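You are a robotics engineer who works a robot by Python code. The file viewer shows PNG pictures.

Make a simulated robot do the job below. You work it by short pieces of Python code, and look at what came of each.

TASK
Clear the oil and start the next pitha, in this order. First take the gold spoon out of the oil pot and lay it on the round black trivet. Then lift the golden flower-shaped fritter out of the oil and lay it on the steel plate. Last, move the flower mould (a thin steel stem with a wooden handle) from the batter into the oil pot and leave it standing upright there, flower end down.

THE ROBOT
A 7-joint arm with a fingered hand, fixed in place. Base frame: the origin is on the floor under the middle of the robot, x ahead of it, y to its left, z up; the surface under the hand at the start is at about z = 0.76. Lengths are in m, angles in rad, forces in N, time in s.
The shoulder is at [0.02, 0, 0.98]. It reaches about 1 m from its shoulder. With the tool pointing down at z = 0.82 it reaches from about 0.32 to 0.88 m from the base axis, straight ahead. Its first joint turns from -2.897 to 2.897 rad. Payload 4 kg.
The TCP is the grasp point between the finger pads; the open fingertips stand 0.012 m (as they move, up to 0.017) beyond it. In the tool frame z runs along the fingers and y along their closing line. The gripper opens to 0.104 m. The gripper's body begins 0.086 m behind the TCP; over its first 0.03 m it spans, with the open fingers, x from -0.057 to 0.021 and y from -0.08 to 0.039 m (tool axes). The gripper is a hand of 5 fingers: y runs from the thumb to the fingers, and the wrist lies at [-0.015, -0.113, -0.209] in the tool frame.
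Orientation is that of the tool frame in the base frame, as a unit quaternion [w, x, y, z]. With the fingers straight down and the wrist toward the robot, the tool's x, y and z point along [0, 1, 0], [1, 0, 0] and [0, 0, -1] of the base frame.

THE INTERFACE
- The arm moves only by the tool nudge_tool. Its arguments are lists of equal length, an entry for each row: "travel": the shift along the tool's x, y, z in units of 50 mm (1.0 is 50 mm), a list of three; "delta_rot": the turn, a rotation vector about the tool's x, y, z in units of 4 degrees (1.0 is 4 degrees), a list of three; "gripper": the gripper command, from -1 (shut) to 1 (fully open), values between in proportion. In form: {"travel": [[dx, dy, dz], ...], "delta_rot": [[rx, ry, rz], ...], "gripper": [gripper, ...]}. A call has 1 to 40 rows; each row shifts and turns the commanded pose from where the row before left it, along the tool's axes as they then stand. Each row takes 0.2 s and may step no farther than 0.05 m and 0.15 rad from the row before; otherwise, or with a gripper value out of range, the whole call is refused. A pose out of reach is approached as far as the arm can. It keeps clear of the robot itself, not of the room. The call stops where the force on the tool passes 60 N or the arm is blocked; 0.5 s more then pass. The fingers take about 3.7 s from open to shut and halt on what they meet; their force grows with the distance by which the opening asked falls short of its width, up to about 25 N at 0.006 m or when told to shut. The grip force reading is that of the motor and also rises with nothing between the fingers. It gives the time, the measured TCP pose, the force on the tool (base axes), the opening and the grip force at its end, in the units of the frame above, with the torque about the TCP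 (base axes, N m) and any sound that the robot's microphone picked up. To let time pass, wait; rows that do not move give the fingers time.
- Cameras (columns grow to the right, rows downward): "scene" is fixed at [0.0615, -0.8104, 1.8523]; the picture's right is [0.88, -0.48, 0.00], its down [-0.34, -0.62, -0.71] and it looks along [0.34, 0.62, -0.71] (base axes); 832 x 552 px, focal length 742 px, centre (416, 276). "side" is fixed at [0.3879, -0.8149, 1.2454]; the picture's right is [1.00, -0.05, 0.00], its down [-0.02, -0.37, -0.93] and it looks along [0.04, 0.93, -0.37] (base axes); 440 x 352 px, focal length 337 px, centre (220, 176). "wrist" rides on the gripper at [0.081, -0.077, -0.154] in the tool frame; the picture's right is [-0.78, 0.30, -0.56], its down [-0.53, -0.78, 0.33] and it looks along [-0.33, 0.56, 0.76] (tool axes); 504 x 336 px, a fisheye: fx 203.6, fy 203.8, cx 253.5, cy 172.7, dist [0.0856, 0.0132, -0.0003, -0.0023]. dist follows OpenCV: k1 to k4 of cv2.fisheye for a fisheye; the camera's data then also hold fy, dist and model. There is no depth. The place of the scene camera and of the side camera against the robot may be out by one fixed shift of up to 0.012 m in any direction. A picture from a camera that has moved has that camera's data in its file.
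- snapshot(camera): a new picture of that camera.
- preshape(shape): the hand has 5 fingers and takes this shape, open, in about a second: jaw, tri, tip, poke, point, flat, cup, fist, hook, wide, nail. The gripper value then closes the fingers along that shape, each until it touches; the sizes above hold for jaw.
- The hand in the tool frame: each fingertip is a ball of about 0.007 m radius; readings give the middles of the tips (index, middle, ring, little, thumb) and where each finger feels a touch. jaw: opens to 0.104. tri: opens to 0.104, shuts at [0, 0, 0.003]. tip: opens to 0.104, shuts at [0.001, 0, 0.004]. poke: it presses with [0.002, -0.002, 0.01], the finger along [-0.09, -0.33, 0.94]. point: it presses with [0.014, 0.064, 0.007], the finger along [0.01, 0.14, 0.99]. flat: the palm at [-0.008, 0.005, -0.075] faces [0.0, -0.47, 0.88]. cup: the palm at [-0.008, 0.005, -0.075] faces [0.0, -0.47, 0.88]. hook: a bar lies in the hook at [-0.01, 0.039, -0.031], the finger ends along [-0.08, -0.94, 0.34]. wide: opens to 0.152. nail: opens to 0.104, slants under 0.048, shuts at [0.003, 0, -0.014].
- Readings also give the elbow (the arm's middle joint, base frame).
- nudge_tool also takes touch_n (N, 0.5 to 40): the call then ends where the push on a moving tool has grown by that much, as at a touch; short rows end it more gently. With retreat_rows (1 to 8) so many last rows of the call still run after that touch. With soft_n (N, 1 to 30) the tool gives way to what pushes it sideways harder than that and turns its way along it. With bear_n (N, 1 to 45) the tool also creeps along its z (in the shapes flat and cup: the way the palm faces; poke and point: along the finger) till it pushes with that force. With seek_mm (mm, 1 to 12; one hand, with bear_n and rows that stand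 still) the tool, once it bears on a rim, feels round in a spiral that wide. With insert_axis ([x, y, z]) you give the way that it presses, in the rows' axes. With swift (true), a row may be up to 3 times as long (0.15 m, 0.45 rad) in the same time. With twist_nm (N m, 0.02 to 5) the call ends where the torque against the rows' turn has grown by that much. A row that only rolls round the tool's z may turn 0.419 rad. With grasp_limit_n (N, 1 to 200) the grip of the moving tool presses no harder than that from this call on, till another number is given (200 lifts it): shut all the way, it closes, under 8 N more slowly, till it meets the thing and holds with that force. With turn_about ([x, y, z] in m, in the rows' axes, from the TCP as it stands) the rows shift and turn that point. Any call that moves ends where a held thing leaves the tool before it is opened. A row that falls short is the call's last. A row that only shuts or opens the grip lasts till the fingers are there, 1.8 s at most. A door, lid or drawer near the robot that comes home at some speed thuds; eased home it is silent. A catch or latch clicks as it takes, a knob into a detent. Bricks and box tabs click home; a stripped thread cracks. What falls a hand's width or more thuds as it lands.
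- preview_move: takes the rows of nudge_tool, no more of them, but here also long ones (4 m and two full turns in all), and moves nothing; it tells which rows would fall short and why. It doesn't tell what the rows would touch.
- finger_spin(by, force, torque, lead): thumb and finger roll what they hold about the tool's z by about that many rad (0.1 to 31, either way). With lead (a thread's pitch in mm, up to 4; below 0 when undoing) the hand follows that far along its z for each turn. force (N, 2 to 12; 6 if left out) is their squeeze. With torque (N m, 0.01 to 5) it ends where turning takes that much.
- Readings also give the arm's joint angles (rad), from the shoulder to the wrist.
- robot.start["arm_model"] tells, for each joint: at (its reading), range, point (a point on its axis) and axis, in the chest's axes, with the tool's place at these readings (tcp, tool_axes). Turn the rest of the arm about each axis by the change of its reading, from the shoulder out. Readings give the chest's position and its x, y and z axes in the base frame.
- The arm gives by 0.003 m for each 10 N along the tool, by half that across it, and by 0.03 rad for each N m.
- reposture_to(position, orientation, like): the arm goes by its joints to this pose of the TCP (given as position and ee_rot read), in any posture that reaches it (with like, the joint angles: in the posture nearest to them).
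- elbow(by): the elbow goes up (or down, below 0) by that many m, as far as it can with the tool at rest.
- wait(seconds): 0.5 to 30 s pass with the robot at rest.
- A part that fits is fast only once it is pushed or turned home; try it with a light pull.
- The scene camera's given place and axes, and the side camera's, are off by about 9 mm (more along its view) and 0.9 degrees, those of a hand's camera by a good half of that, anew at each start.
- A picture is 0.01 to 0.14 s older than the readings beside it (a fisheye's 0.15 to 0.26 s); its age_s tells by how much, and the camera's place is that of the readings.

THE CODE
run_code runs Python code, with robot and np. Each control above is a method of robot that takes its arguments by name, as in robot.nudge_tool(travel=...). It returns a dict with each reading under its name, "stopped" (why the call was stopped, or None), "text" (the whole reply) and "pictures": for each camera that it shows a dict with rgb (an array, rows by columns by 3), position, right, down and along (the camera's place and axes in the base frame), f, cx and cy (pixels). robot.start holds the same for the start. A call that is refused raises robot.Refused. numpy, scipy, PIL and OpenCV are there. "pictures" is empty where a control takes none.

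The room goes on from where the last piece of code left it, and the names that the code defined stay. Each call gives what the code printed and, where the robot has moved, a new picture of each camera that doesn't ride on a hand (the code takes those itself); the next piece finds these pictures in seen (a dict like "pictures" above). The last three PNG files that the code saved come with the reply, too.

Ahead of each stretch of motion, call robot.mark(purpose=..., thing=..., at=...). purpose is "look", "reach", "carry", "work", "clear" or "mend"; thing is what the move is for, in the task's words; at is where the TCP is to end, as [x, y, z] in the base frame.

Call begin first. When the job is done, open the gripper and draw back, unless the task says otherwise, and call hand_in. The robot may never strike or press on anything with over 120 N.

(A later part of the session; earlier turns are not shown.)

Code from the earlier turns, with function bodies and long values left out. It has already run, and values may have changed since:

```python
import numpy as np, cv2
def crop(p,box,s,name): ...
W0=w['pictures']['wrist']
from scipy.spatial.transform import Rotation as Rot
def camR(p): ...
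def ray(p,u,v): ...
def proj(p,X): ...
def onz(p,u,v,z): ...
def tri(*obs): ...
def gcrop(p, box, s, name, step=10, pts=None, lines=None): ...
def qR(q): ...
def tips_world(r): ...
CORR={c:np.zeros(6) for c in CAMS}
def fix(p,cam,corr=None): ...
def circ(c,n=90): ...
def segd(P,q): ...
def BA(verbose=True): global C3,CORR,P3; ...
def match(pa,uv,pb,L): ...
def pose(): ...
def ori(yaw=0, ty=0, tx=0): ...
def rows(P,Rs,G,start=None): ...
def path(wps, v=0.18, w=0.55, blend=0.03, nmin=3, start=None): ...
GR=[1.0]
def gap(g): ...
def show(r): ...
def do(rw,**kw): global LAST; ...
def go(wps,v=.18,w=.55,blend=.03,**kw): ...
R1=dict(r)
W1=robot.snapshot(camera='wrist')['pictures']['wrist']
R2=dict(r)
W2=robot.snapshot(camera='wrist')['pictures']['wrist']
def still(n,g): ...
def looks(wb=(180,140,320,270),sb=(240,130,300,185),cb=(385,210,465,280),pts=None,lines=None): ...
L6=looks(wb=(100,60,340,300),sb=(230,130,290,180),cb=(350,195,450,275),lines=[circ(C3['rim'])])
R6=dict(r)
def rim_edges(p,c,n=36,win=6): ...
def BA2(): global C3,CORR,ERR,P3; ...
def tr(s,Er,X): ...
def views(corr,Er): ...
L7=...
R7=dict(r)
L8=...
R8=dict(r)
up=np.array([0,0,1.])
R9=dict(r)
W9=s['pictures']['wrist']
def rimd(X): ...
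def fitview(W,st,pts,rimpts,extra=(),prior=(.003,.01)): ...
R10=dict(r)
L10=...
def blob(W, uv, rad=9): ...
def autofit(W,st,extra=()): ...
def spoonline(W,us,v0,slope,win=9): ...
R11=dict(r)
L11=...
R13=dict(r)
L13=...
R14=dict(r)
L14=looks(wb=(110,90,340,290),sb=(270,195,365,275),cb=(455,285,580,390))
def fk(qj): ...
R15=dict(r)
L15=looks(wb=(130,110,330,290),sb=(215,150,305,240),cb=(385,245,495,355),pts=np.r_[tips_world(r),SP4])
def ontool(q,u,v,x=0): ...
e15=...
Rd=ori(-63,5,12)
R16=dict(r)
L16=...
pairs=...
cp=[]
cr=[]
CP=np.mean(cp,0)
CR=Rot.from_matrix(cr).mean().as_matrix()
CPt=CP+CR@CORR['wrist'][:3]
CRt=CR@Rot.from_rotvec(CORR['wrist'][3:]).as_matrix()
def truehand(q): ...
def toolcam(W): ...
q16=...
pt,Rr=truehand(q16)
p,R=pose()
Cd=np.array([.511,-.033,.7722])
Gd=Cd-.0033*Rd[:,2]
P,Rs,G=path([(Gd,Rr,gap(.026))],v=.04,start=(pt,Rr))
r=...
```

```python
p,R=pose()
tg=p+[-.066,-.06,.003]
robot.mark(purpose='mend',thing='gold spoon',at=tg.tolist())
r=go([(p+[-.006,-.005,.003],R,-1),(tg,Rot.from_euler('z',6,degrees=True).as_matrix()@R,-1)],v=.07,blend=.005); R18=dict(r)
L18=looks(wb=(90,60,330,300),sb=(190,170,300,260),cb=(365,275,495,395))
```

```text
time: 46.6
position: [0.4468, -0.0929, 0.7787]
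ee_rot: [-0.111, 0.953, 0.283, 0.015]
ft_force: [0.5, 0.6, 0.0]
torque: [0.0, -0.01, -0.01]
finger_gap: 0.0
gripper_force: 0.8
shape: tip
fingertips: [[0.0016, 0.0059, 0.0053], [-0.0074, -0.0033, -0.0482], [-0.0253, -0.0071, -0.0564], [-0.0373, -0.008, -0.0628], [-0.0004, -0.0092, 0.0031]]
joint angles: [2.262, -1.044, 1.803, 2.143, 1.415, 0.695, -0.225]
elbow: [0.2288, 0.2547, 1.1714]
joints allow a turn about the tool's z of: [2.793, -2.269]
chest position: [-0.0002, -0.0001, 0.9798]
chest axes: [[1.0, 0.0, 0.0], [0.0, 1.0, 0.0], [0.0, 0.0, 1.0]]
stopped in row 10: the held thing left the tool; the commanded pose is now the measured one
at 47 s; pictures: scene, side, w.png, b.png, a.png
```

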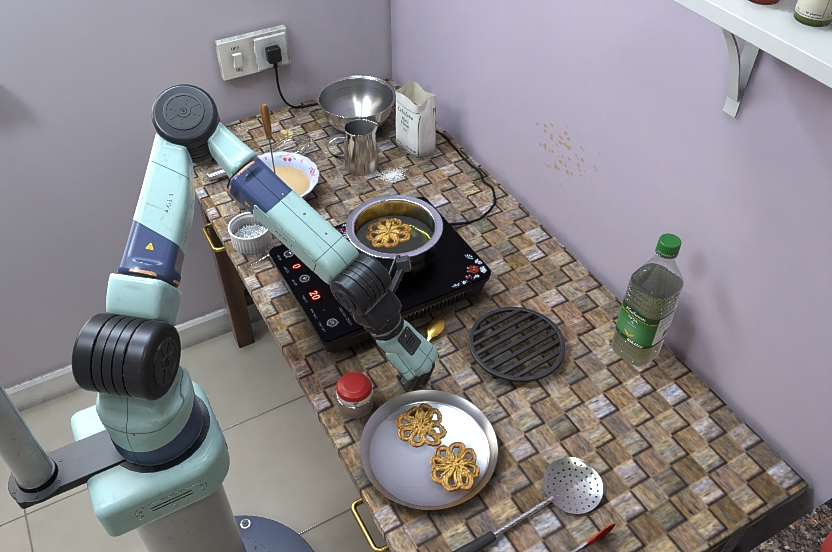

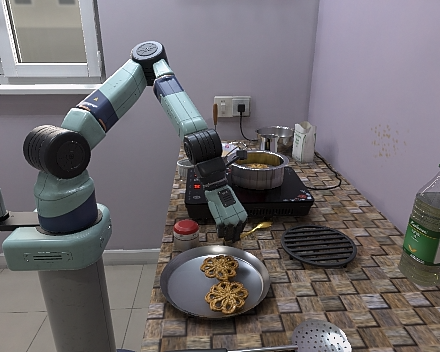

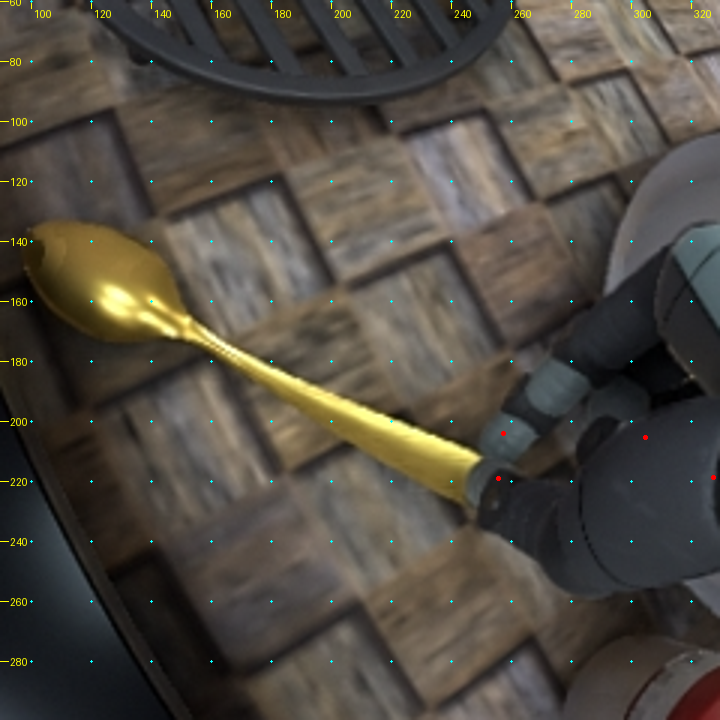

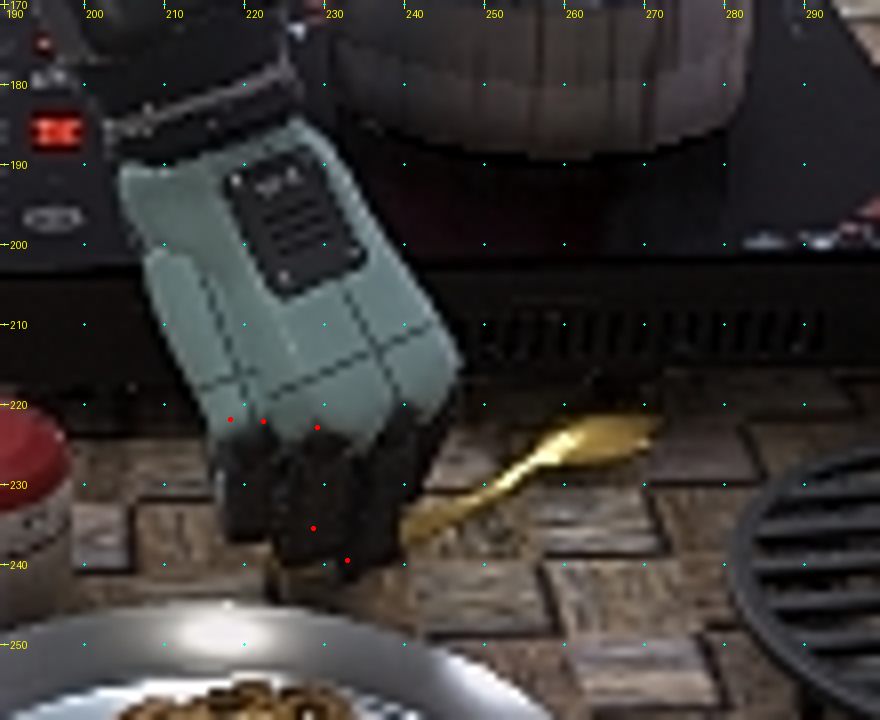

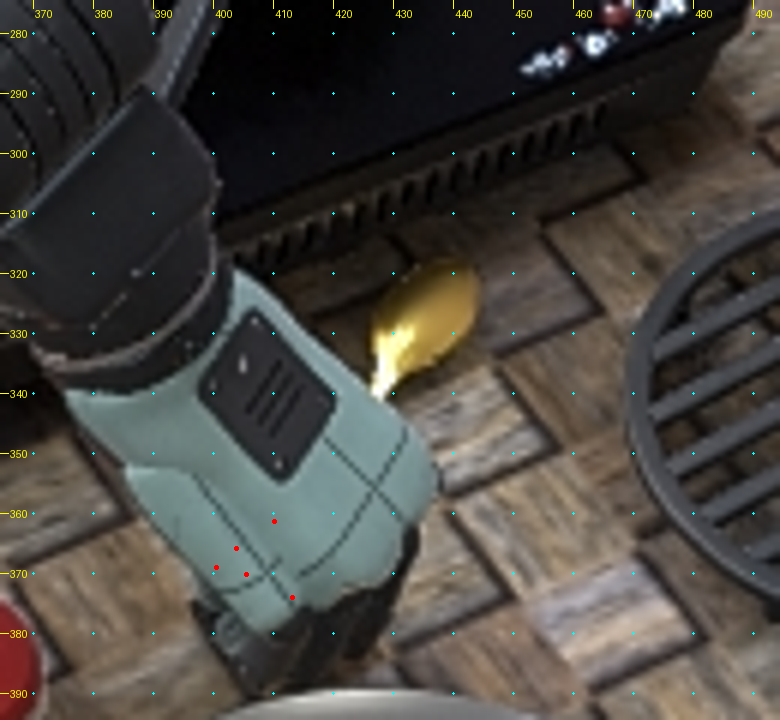

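```python
V18={c:fix(L18[c],c) for c in L18}
q18,e18=fitview(L18['wrist'],R18,{'t1':(127.3,96.5),'t2':(141.5,133.5),'t3':(184.5,118)},{'triv':[(198,93.7),(150,83),(245,78)]},prior=(.002,.007))
tipS=onz(q18,98,141,.7615); junc=onz(q18,152,168.5,.767); h1=onz(q18,200,194.5,.7632); h2=onz(q18,240,215.5,.768)
print(tipS,junc,h1,h2,onz(V18['scene'],442,318.5,.7615),onz(V18['scene'],428.5,338.5,.767))
ax=(junc-h2)*[1,1,0]; ax/=np.linalg.norm(ax); th=np.degrees(np.arctan2(ax[1],ax[0])); print(th,np.linalg.norm(tipS-junc))
Cn=junc-.016*ax; print(Cn)
Rn=ori(th-90,7,0)
pt,Rr=truehand(q18); p,R=pose(); print(pt-p)
Gn=np.array([Cn[0],Cn[1],.769])-Rn@[.002,0,-.0145]
print(Gn,'cam',Gn+Rn@CP,'IP',Gn+Rn@[0,-.038,-.025])
robot.mark(purpose='mend',thing='gold spoon',at=Gn.tolist())
mid=np.array([Cn[0]-.008,Cn[1]-.014,.812])
P,Rs,G=path([(pt+.018*up,Rr,gap(.012)),(mid,Rn,gap(.03))],v=.09,blend=.012,start=(pt,Rr))
r=do(rows(P,Rs,G,start=(pt,Rr)))
r=robot.preshape(shape='nail'); LAST=r; GR[0]=gap(.019)
P,Rs,G=path([(Gn+.018*up,Rn,gap(.019))],v=.018,start=(mid,Rn))
r=do(rows(P,Rs,G,start=(mid,Rn))); R19=dict(r)
L19=looks(wb=(130,70,340,300),sb=(200,170,300,260),cb=(365,275,495,395),pts=np.r_[tips_world(r),[Cn,P3['t1'],P3['t2'],P3['t3']]],lines=[circ(C3['triv']),circ(C3['rim']),np.linspace([.4,.008,.825],[.68,.008,.825],20)])
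```

```text
err [-0.     -0.0035 -0.001   0.0003  0.0016 -0.0063] rms 1.5601739720810486
[0.5662 0.0033 0.7615] [ 0.5221 -0.0301  0.767 ] [ 0.484  -0.0577  0.7632] [ 0.45   -0.0799  0.768 ] [0.5694 0.0029 0.7615] [ 0.5189 -0.0325  0.767 ]
34.67082151642125 0.05558810814508295
[ 0.5089 -0.0392  0.767 ]
[-0.0014 -0.001  -0.0013]
[ 0.5088 -0.0393  0.7544] cam [0.5162 0.0588 0.9168] IP [ 0.4846 -0.0098  0.7792]
time: 48.7
position: [0.4999, -0.0507, 0.814]
ee_rot: [-0.018, 0.952, 0.301, 0.057]
ft_force: [-1.0, 0.4, -0.1]
torque: [0.01, -0.06, 0.01]
finger_gap: 0.0308
gripper_force: 0.1
shape: tip
fingertips: [[0.0001, 0.0218, 0.0033], [-0.0079, -0.0029, -0.0476], [-0.0249, -0.0071, -0.0557], [-0.0375, -0.008, -0.0609], [0.0005, -0.0239, 0.003]]
joint angles: [2.059, -1.131, 1.712, 2.082, 1.36, 0.597, 0.009]
elbow: [0.1824, 0.3033, 1.1377]
joints allow a turn about the tool's z of: [2.967, -0.175]
chest position: [-0.0002, -0.0001, 0.9798]
chest axes: [[1.0, 0.0, 0.0], [0.0, 1.0, 0.0], [0.0, 0.0, 1.0]]
time: 54.7
position: [0.5087, -0.036, 0.772]
ee_rot: [-0.018, 0.952, 0.301, 0.057]
ft_force: [-0.5, -0.6, -0.9]
torque: [0.02, 0.0, -0.01]
finger_gap: 0.0203
gripper_force: 0.0
shape: nail
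fingertips: [[0.0031, 0.0179, -0.0136], [-0.0087, -0.0047, -0.0465], [-0.0249, -0.0071, -0.0557], [-0.0372, -0.0079, -0.0611], [0.004, -0.0176, -0.015]]
joint angles: [2.077, -1.196, 1.813, 2.058, 1.45, 0.545, 0.019]
elbow: [0.1905, 0.311, 1.1159]
joints allow a turn about the tool's z of: [2.967, 0.0]
chest position: [-0.0002, -0.0001, 0.9798]
chest axes: [[1.0, 0.0, 0.0], [0.0, 1.0, 0.0], [0.0, 0.0, 1.0]]
at 55 s; pictures: scene, side, w.png, b.png, a.png
```

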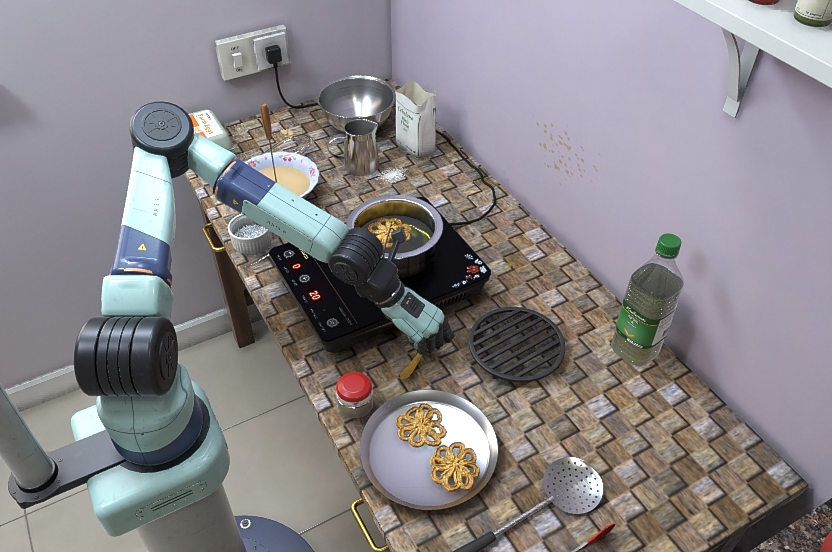

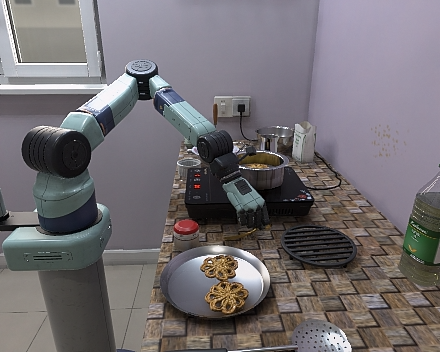

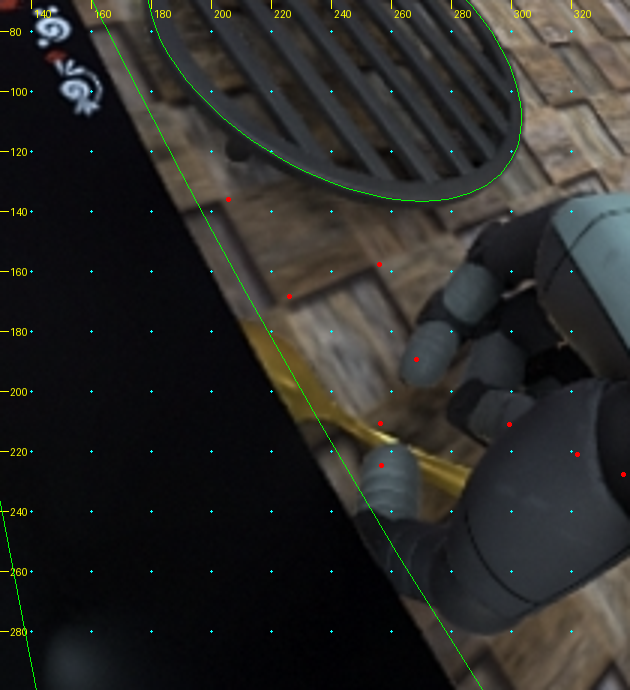

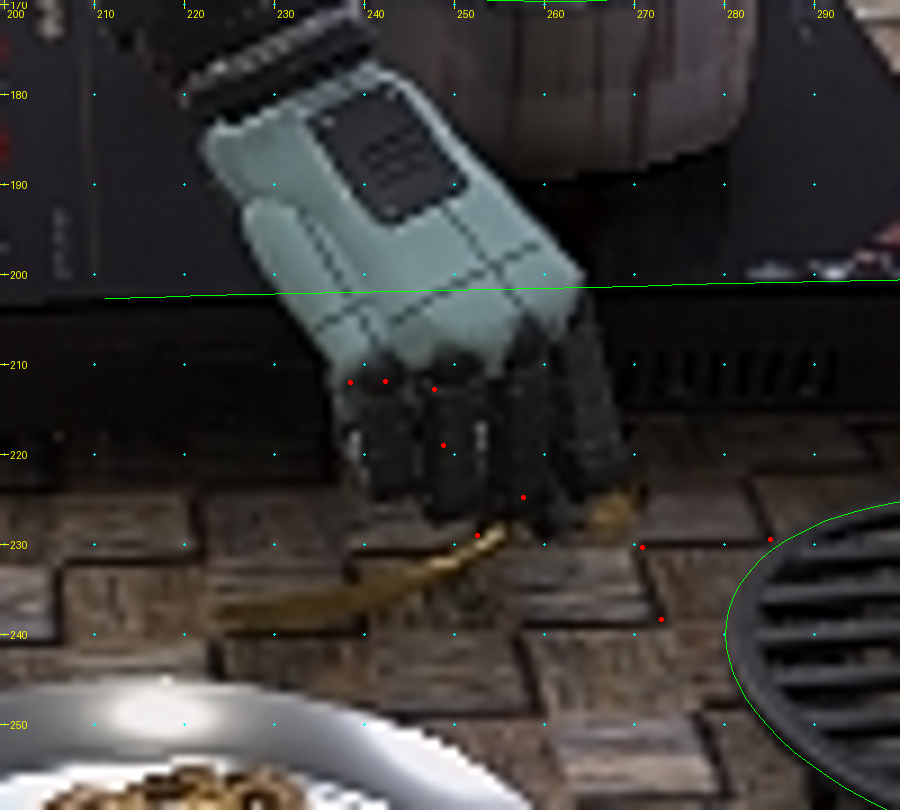

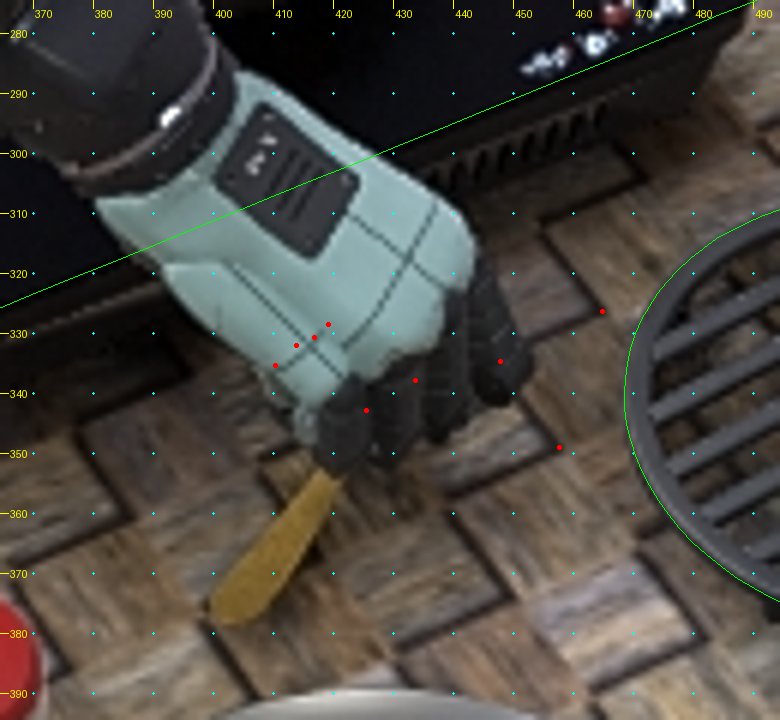

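```python
V19={c:fix(L19[c],c) for c in L19}
gcrop(V19['wrist'],(135,60,315,260),6,'w.png',pts=[P3[k] for k in ('t1','t2','t3','o1','o2','sp')])
gcrop(V19['scene'],(350,215,450,305),10,'a.png',pts=[V19['wrist']['position']])
gcrop(V19['side'],(215,135,290,195),12,'b.png',pts=[V19['wrist']['position']])
```

```text
at 55 s; pictures: w.png, a.png, b.png
```

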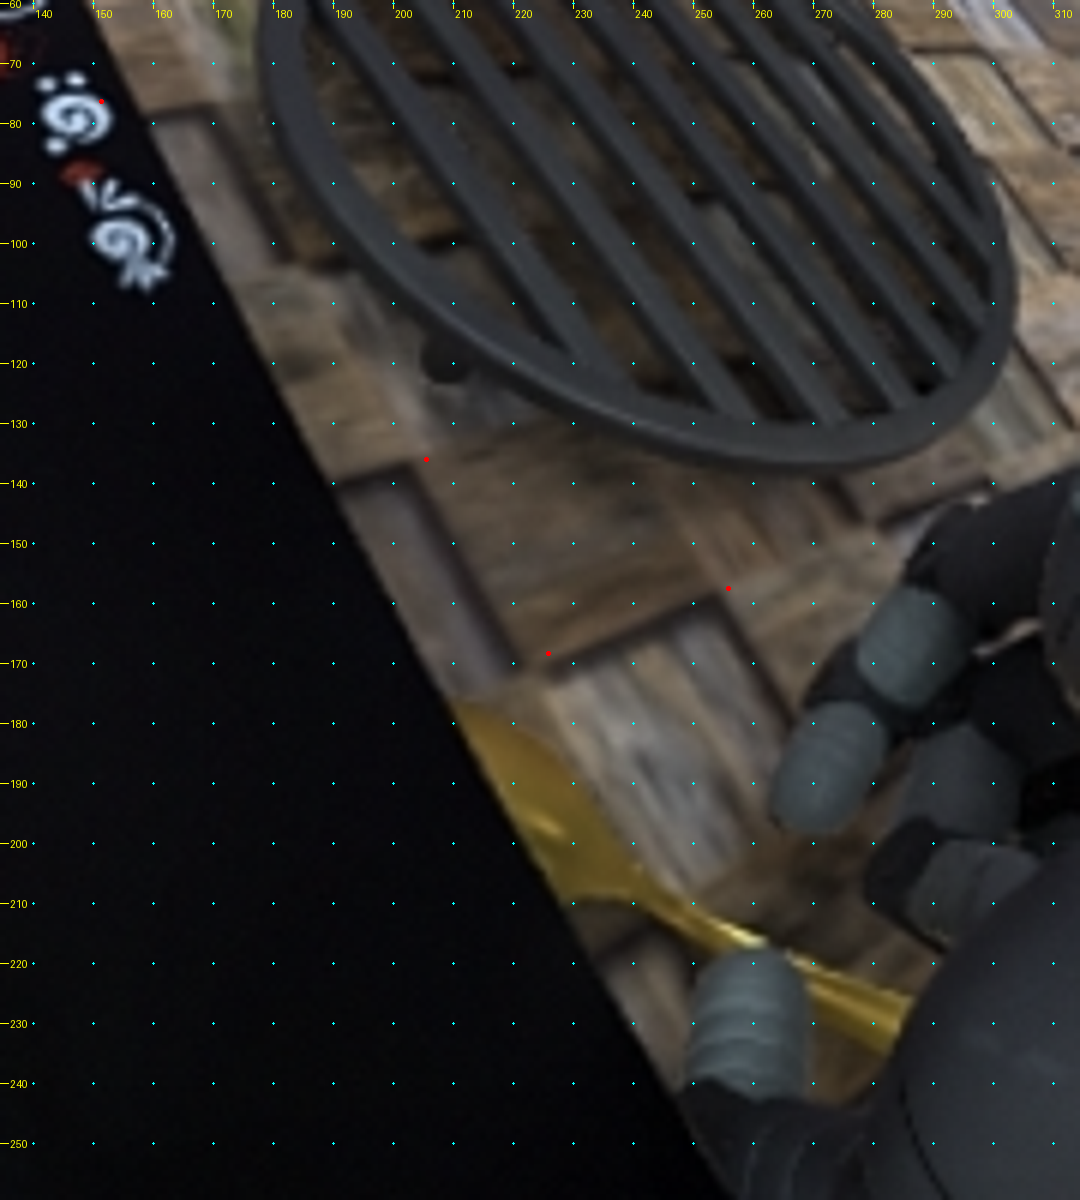

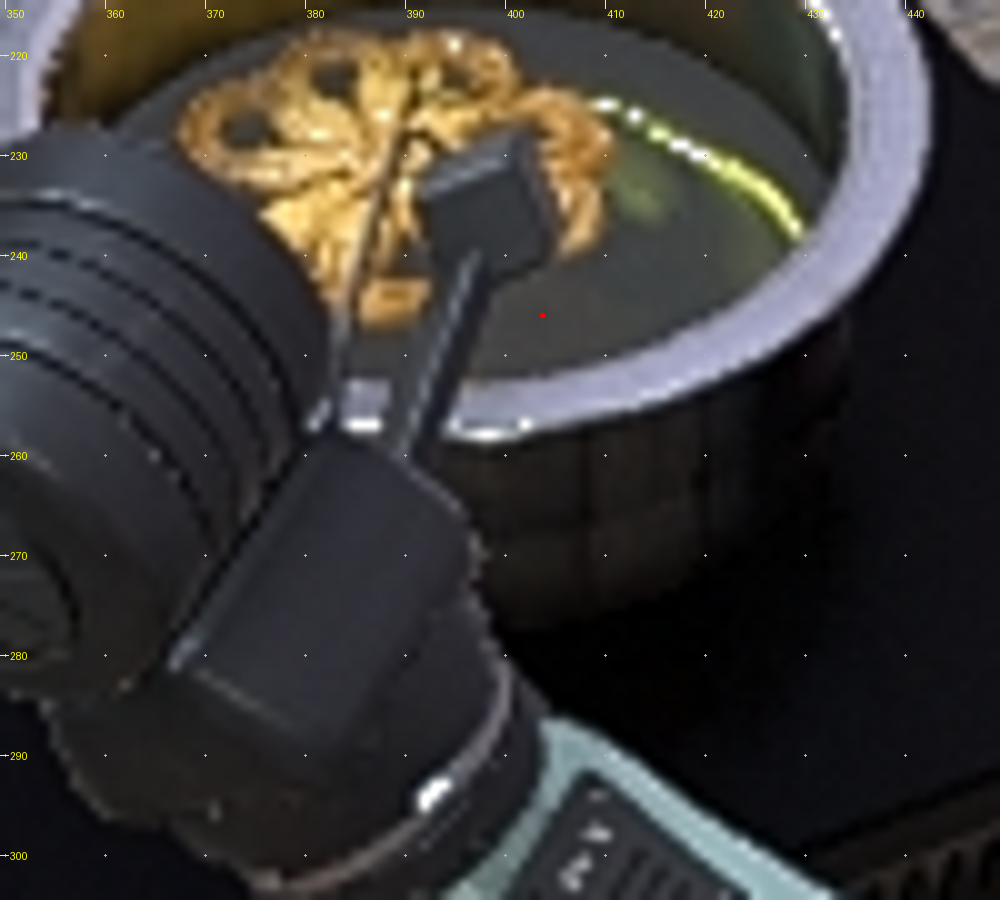

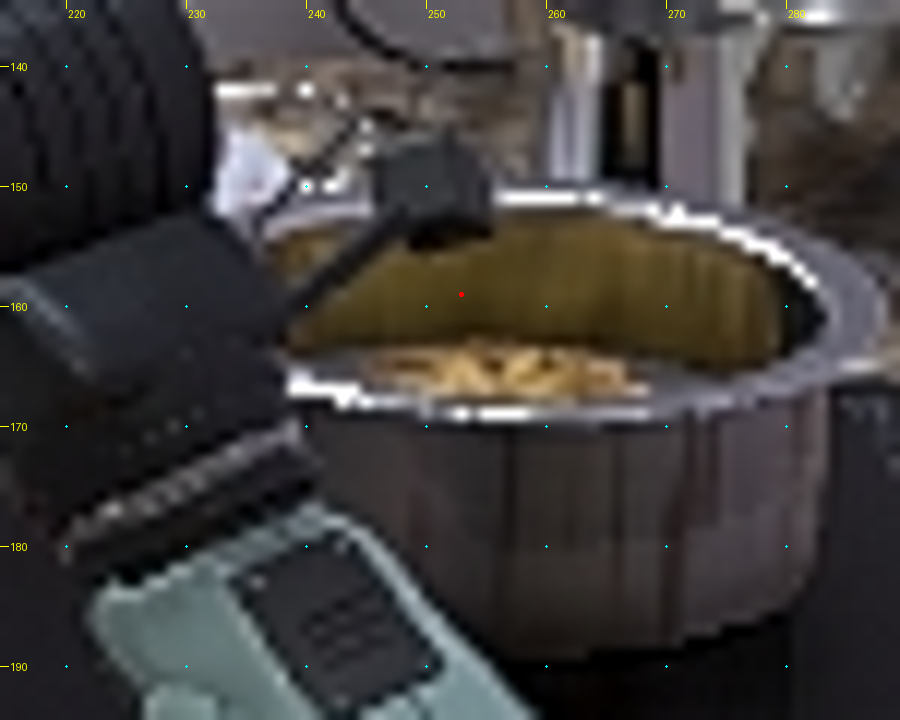

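```python
q19,e19=fitview(L19['wrist'],R19,{'t1':(203,137.5),'t2':(222.5,171.5),'t3':(254,159.5),'sp':(147,79)},{'triv':[(176.7,68),(270,137.5),(304.3,108),(200,109)]},prior=(.002,.007))
pt,Rr=truehand(q19); p,R=pose(); print(pt,p,Rot.from_matrix(R.T@Rr).as_rotvec(), Rr)
for uv,z in [((243,207.5),.7675),((255,214.5),.7645),((270,222.5),.763),((283,229),.763)]:
    X=onz(q19,*uv,z); print(X,Rr.T@(X-pt),proj(V19['scene'],X),proj(V19['side'],X))
endS=tri((V19['scene'],400,377.5),(V19['side'],222.5,238))[0]; print(endS,onz(V19['scene'],400,377.5,.775),onz(V19['scene'],419,354,.763))
print(proj(toolcam(L19['wrist']),np.array(R19['fingertips'])[[0,4]]))
```

```text
err [ 0.0009 -0.0034  0.0008  0.0042  0.0017  0.0024] rms 0.7939090000923738
[ 0.5081 -0.0404  0.7737] [ 0.5087 -0.036   0.772 ] [ 0.0059  0.0022 -0.0004] [[ 0.812   0.5758  0.0961]
 [ 0.5709 -0.8176  0.0746]
 [ 0.1215 -0.0057 -0.9926]]
[ 0.5186 -0.0323  0.7675] [ 0.0124 -0.0006  0.0078] [[428.3032 338.3045]] [[255.8096 227.4372]]
[ 0.5072 -0.0412  0.7645] [-0.0023  0.0002  0.009 ] [[425.3668 344.7854]] [[252.0242 230.2613]]
[ 0.4925 -0.0522  0.763 ] [-0.0206  0.0007  0.0083] [[421.4037 352.1965]] [[247.0664 233.0733]]
[ 0.4794 -0.0616  0.763 ] [-0.0367  0.0009  0.0063] [[417.7191 358.3413]] [[242.5333 235.1316]]
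[ 0.4251 -0.094   0.7767] [ 0.4258 -0.0928  0.775 ] [ 0.4865 -0.0538  0.763 ]
[[270.6404 189.9988]
 [259.1676 225.4582]]
at 55 s; pictures: none, as the robot has not moved
```

```python
tg=pt-.004*ax-.0155*up
robot.mark(purpose='reach',thing='gold spoon',at=(tg-.004*up).tolist())
P,Rs,G=path([(tg,Rr,gap(.019))],v=.04,start=(pt,Rr))
r=do(rows(P,Rs,G,start=(pt,Rr)),touch_n=4)
r=do(still(3,gap(.019)),bear_n=3)
```

```text
time: 56.2
position: [0.5061, -0.0398, 0.758]
ee_rot: [-0.018, 0.952, 0.301, 0.057]
ft_force: [-0.2, 0.2, 0.7]
torque: [-0.01, 0.02, 0.01]
finger_gap: 0.0203
gripper_force: 0.1
shape: nail
fingertips: [[0.0031, 0.0179, -0.0136], [-0.0087, -0.0047, -0.0465], [-0.0249, -0.0071, -0.0557], [-0.0372, -0.0079, -0.0611], [0.004, -0.0176, -0.015]]
joint angles: [2.094, -1.204, 1.855, 2.066, 1.513, 0.511, -0.031]
elbow: [0.1968, 0.3048, 1.1169]
joints allow a turn about the tool's z of: [2.967, 0.0]
chest position: [-0.0002, -0.0001, 0.9798]
chest axes: [[1.0, 0.0, 0.0], [0.0, 1.0, 0.0], [0.0, 0.0, 1.0]]
time: 57.1
position: [0.5048, -0.0409, 0.7559]
ee_rot: [-0.018, 0.952, 0.301, 0.057]
ft_force: [-0.1, 0.1, 0.1]
mean force: [0.08, -0.16, 0.22]
torque: [0.0, 0.01, -0.03]
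finger_gap: 0.0203
gripper_force: 0.1
shape: nail
fingertips: [[0.0031, 0.0179, -0.0136], [-0.0087, -0.0047, -0.0465], [-0.0249, -0.0071, -0.0557], [-0.0372, -0.0079, -0.0611], [0.004, -0.0176, -0.015]]
joint angles: [2.098, -1.206, 1.862, 2.066, 1.524, 0.506, -0.037]
elbow: [0.1996, 0.3038, 1.1146]
joints allow a turn about the tool's z of: [2.967, 0.0]
chest position: [-0.0002, -0.0001, 0.9798]
chest axes: [[1.0, 0.0, 0.0], [0.0, 1.0, 0.0], [0.0, 0.0, 1.0]]
at 57 s; pictures: scene, side
```

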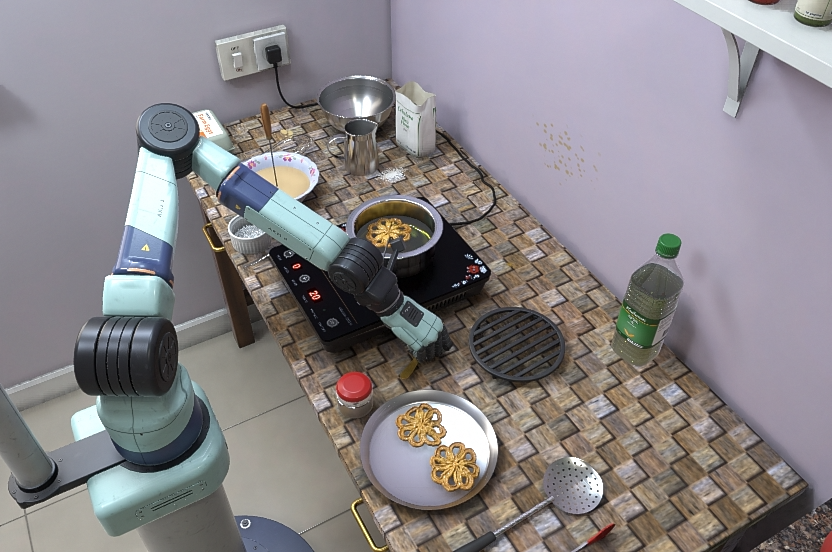

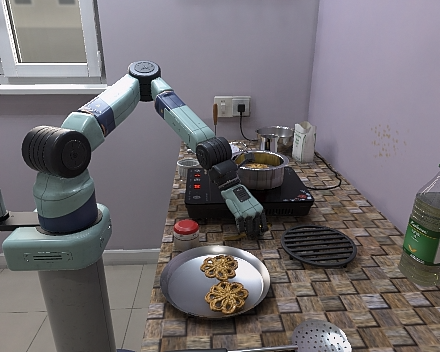

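```python
r=do(still(7,gap(.019)),bear_n=3); R20=dict(r)
W=robot.snapshot(camera='wrist')['pictures']['wrist']
gcrop(toolcam(W),(215,150,315,260),9,'w.png',pts=np.array(r['fingertips']))
```

```text
time: 58.8
position: [0.5065, -0.0398, 0.7519]
ee_rot: [-0.018, 0.952, 0.3, 0.058]
ft_force: [0.5, 0.9, 5.8]
mean force: [-0.42, 0.5, 2.3]
torque: [-0.01, 0.02, 0.02]
finger_gap: 0.019
gripper_force: 0.0
shape: nail
fingertips: [[0.0031, 0.0179, -0.0136], [-0.0087, -0.0047, -0.0465], [-0.0249, -0.0071, -0.0557], [-0.0372, -0.0079, -0.0611], [0.004, -0.0176, -0.015]]
touch: [[0.0024, 0.0175, -0.0069], -, -, -, [-0.003, -0.0167, -0.0074]]
joint angles: [2.101, -1.21, 1.869, 2.063, 1.529, 0.503, -0.04]
elbow: [0.2002, 0.3081, 1.1119]
joints allow a turn about the tool's z of: [0.0, 0.0]
chest position: [-0.0003, -0.0001, 0.9798]
chest axes: [[1.0, 0.0, 0.0001], [0.0, 1.0, 0.0], [-0.0001, 0.0, 1.0]]
at 59 s; pictures: scene, side, w.png
```

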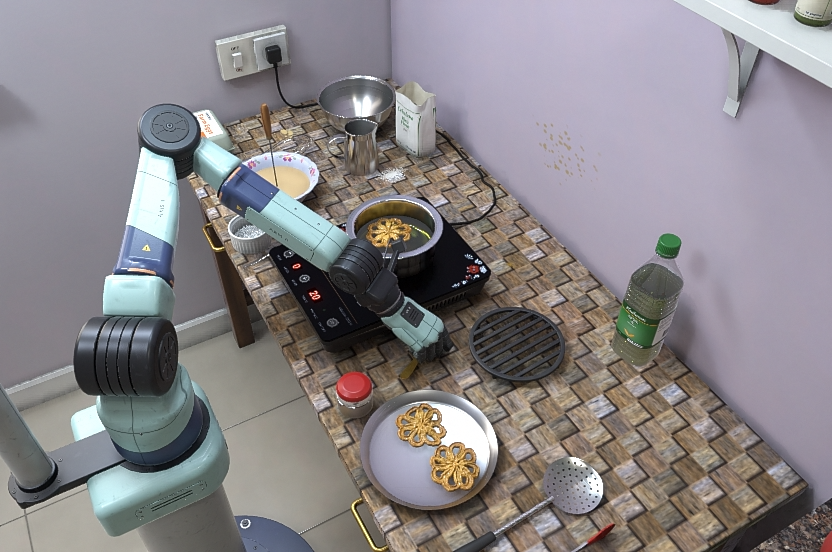

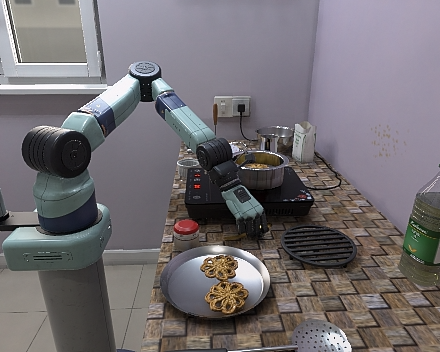

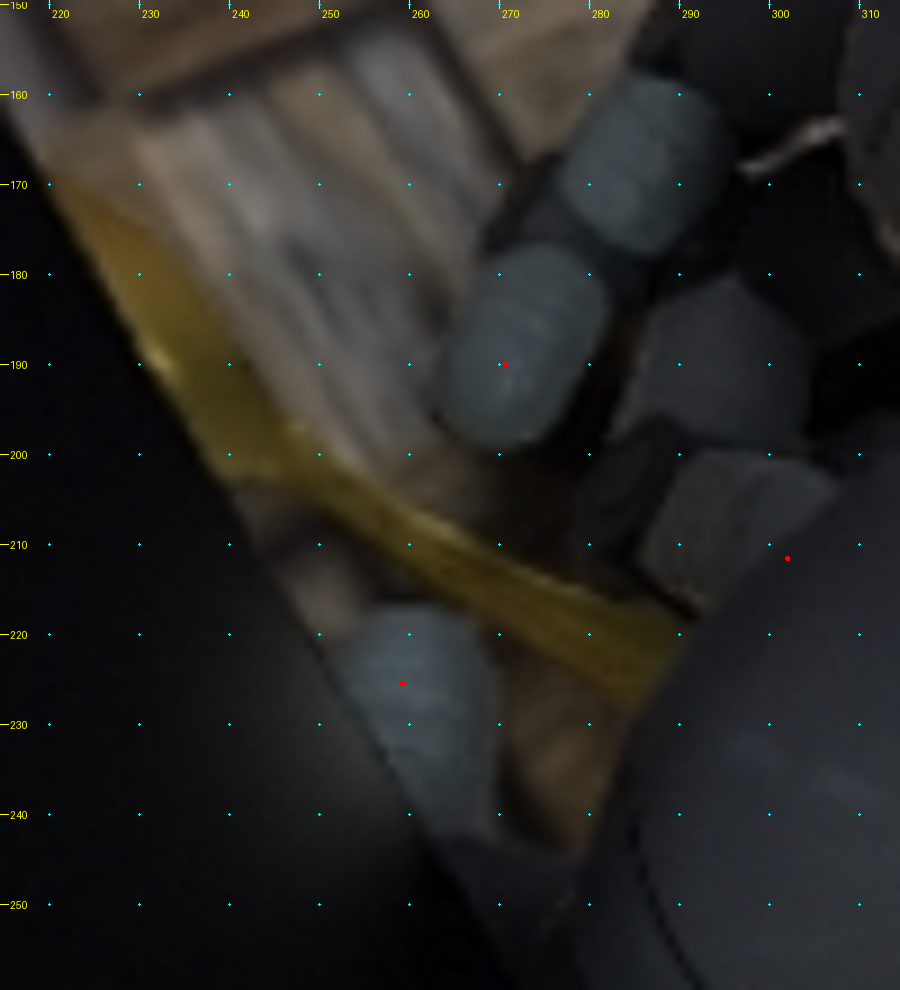

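```python
r=do(still(2,-1),bear_n=3,grasp_limit_n=5); R21=dict(r)
W=robot.snapshot(camera='wrist')['pictures']['wrist']
gcrop(toolcam(W),(215,150,315,260),9,'w.png',pts=np.array(r['fingertips']))
```

```text
time: 60.8
position: [0.506, -0.0395, 0.7531]
ee_rot: [-0.018, 0.952, 0.3, 0.058]
ft_force: [0.7, -0.5, 3.4]
mean force: [0.87, -0.33, 3.56]
torque: [-0.04, -0.03, -0.01]
finger_gap: 0.0009
gripper_force: 5.3
shape: nail
fingertips: [[0.0042, 0.0039, -0.0136], [-0.0081, -0.0025, -0.0553], [-0.0251, -0.0065, -0.0628], [-0.0361, -0.0081, -0.0676], [0.003, -0.0108, -0.0154]]
touch: [[0.0022, 0.0025, -0.0074], -, -, -, [-0.0006, -0.0059, -0.0079]]
joint angles: [2.101, -1.21, 1.869, 2.065, 1.532, 0.501, -0.042]
elbow: [0.2002, 0.3081, 1.1119]
joints allow a turn about the tool's z of: [0.0, 0.0]
chest position: [-0.0002, -0.0001, 0.9798]
chest axes: [[1.0, 0.0, 0.0], [0.0, 1.0, 0.0], [0.0, 0.0, 1.0]]
at 61 s; pictures: scene, side, w.png
```

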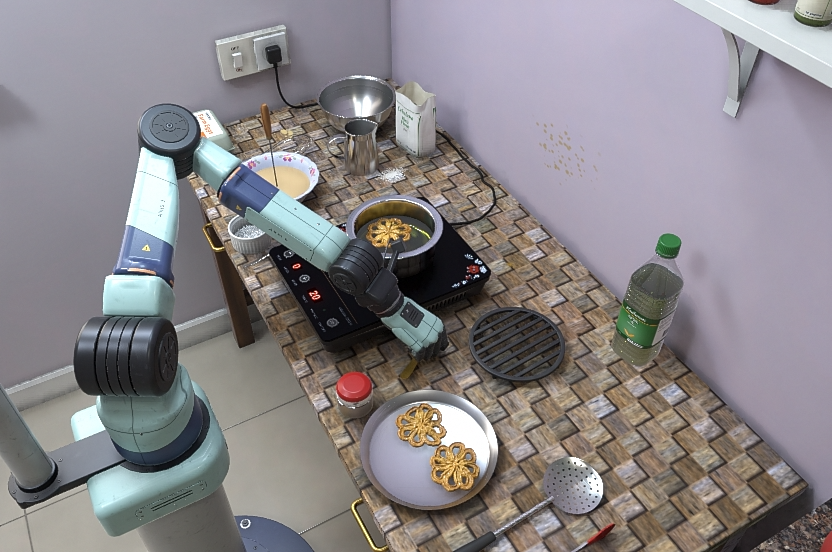

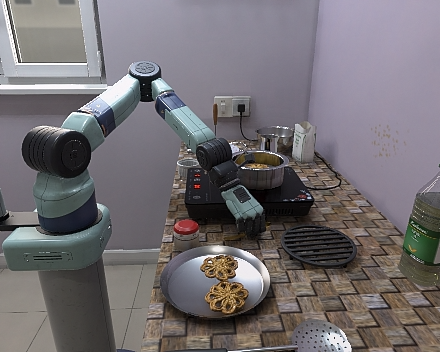

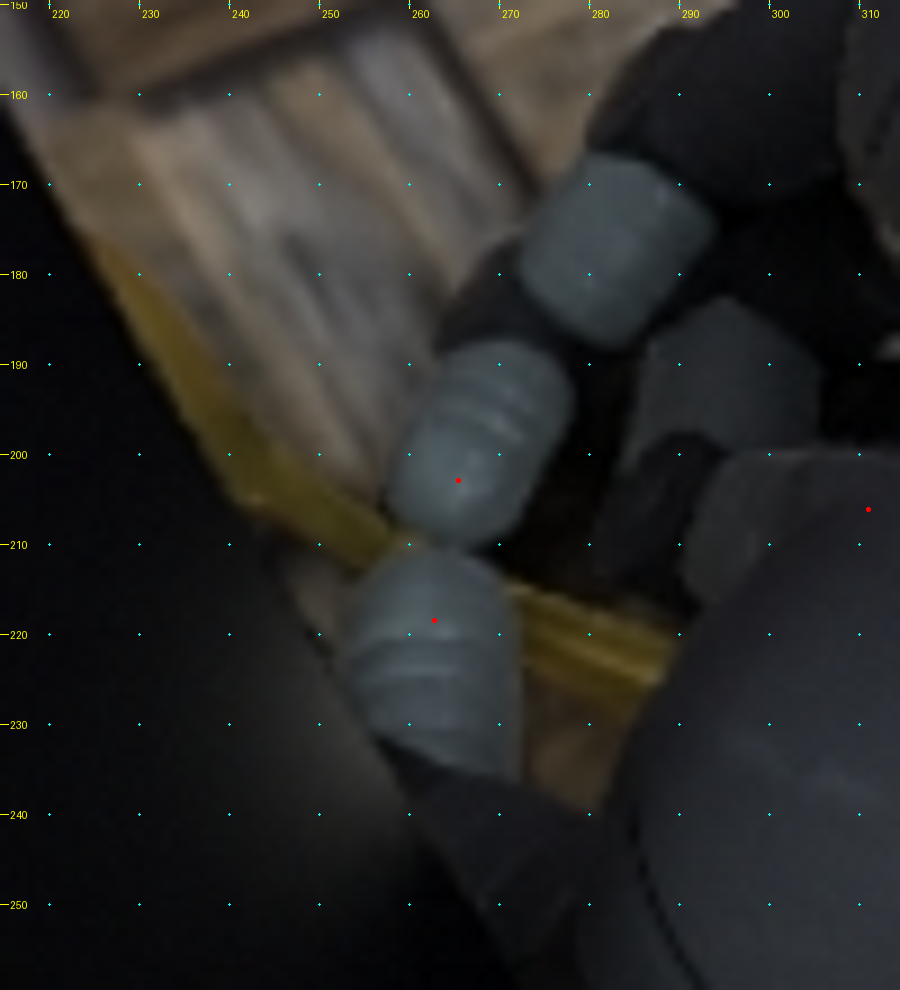

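```python
p,R=pose()
robot.mark(purpose='carry',thing='gold spoon',at=[.662,-.116,.772])
P=[p+d for d in np.array([[0,-.002,.005],[.002,-.009,.010],[.005,-.016,.017],[.008,-.021,.025],[.010,-.023,.031]])]
r=do(rows(P,[R]*5,[-1]*5)); R22=dict(r)
L22=looks(wb=(170,110,340,280),sb=(200,185,300,260),cb=(375,290,495,395))
```

```text
time: 62.3
position: [0.5164, -0.0627, 0.7836]
ee_rot: [-0.018, 0.952, 0.3, 0.058]
ft_force: [0.5, -0.6, -0.5]
torque: [0.0, -0.03, 0.01]
finger_gap: 0.0009
gripper_force: 5.2
shape: nail
fingertips: [[0.0044, 0.0052, -0.0135], [-0.008, -0.0023, -0.0562], [-0.0242, -0.0062, -0.0633], [-0.0366, -0.0061, -0.0691], [0.003, -0.0108, -0.0154]]
touch: [[0.0003, 0.0, -0.0081], -, -, -, [0.0004, -0.006, -0.0095]]
joint angles: [2.147, -1.169, 1.805, 2.039, 1.461, 0.552, -0.054]
elbow: [0.2092, 0.2944, 1.1283]
joints allow a turn about the tool's z of: [2.967, 0.0]
chest position: [-0.0002, -0.0001, 0.9798]
chest axes: [[1.0, 0.0, 0.0], [0.0, 1.0, 0.0], [0.0, 0.0, 1.0]]
at 62 s; pictures: scene, side, w.png, b.png, a.png
```

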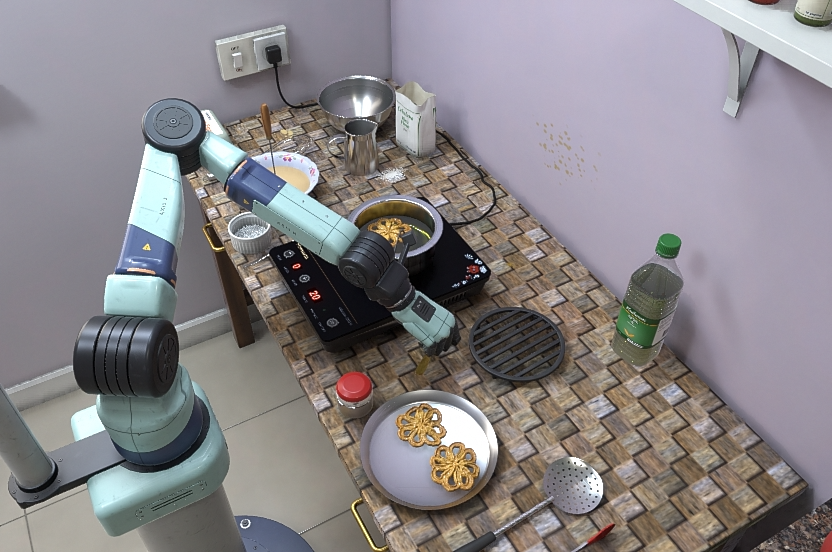

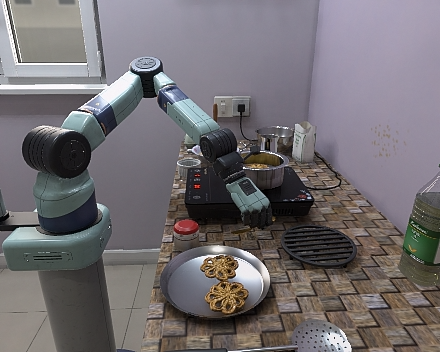

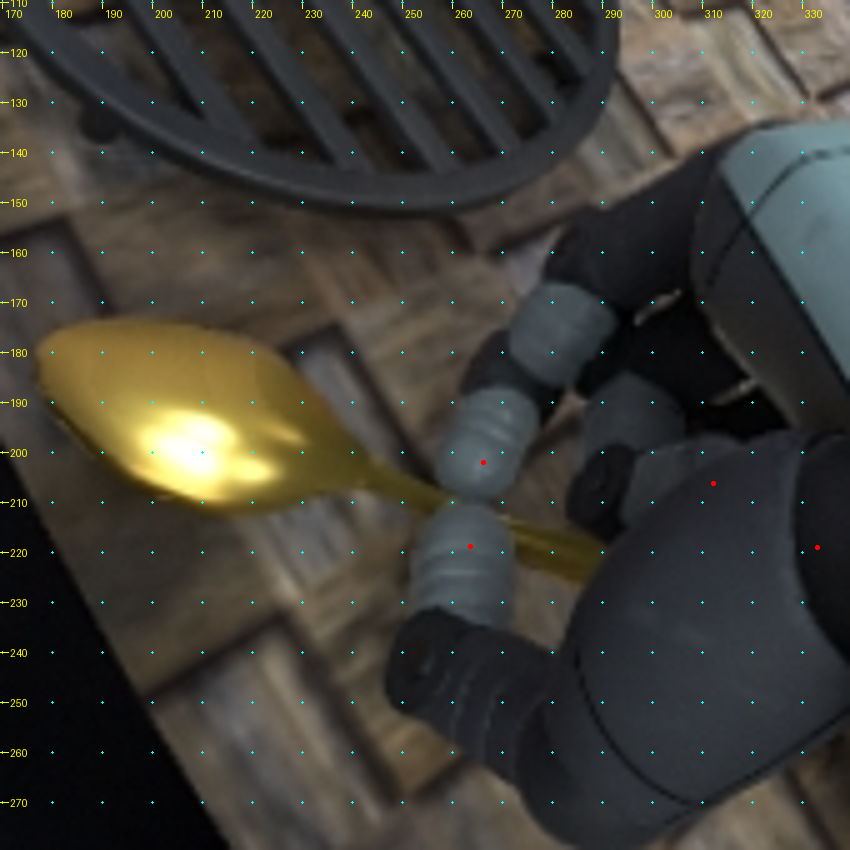

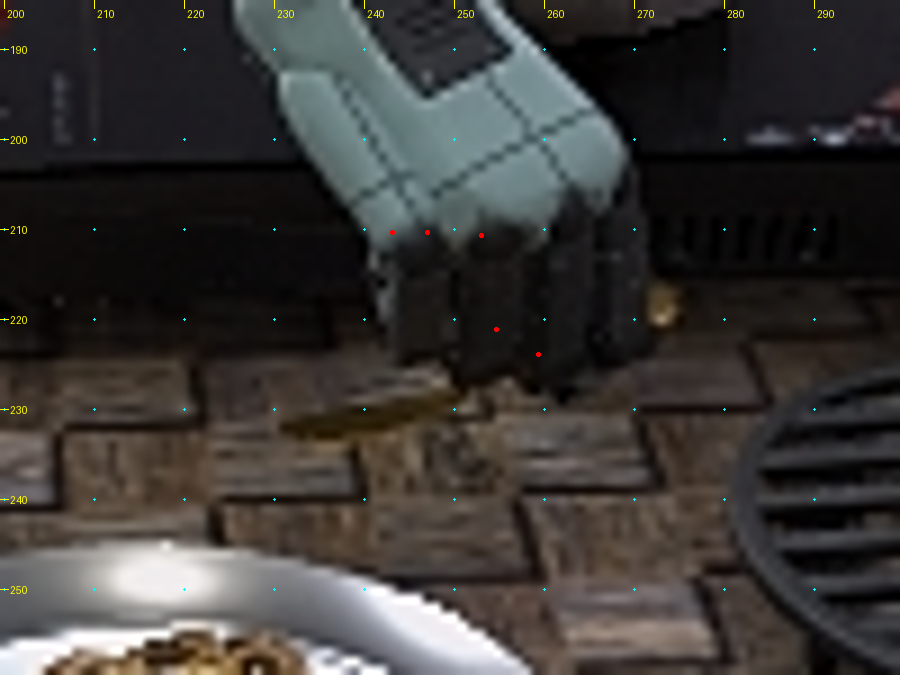

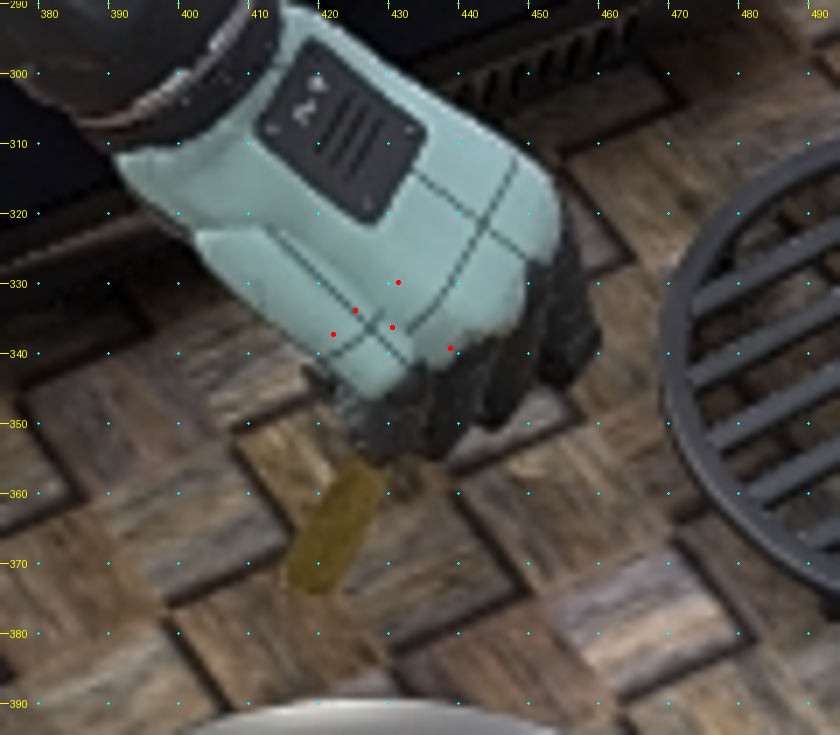

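```python
V22={c:fix(L22[c],c) for c in L22}
eS=tri((V22['scene'],417.5,374),(V22['side'],230.8,232.5)); tS=tri((V22['wrist'],177,180.5),(V22['side'],275,218)); print(eS,tS)
p,R=pose(); cen=(eS[0]+tS[0])/2; d=tS[0]-eS[0]; print(np.degrees(np.arctan2(d[1],d[0])),np.linalg.norm(d))
Z=Rot.from_euler('z',12,degrees=True).as_matrix()
Gp=np.array([.6562,-.1245,0])-Z@(cen-p); Gp[2]=.772; print(Gp)
wps=[(p+[.02,-.012,.007],R,-1),(np.r_[Gp[:2],.791],Z@R,-1),(np.r_[Gp[:2],.778],Z@R,-1)]
rw=rows(*path(wps,v=.1,blend=.008)); print(len(rw['gripper']),robot.preview_move(**rw)['text'])
```

```text
(array([ 0.4431, -0.1258,  0.8118]), [0.0003, 0.0003]) (array([ 0.5738, -0.0104,  0.7825]), [0.0006, 0.0006])
41.442508629045676 0.17679971719434395
[ 0.6629 -0.1176  0.772 ]
12 every row is in reach
fingertips at the last pose, as now bent (base frame): [[0.669, -0.119, 0.793], [0.65, -0.126, 0.834], [0.636, -0.137, 0.838], [0.627, -0.147, 0.842], [0.655, -0.109, 0.793]]
at 62 s; pictures: scene, side
```

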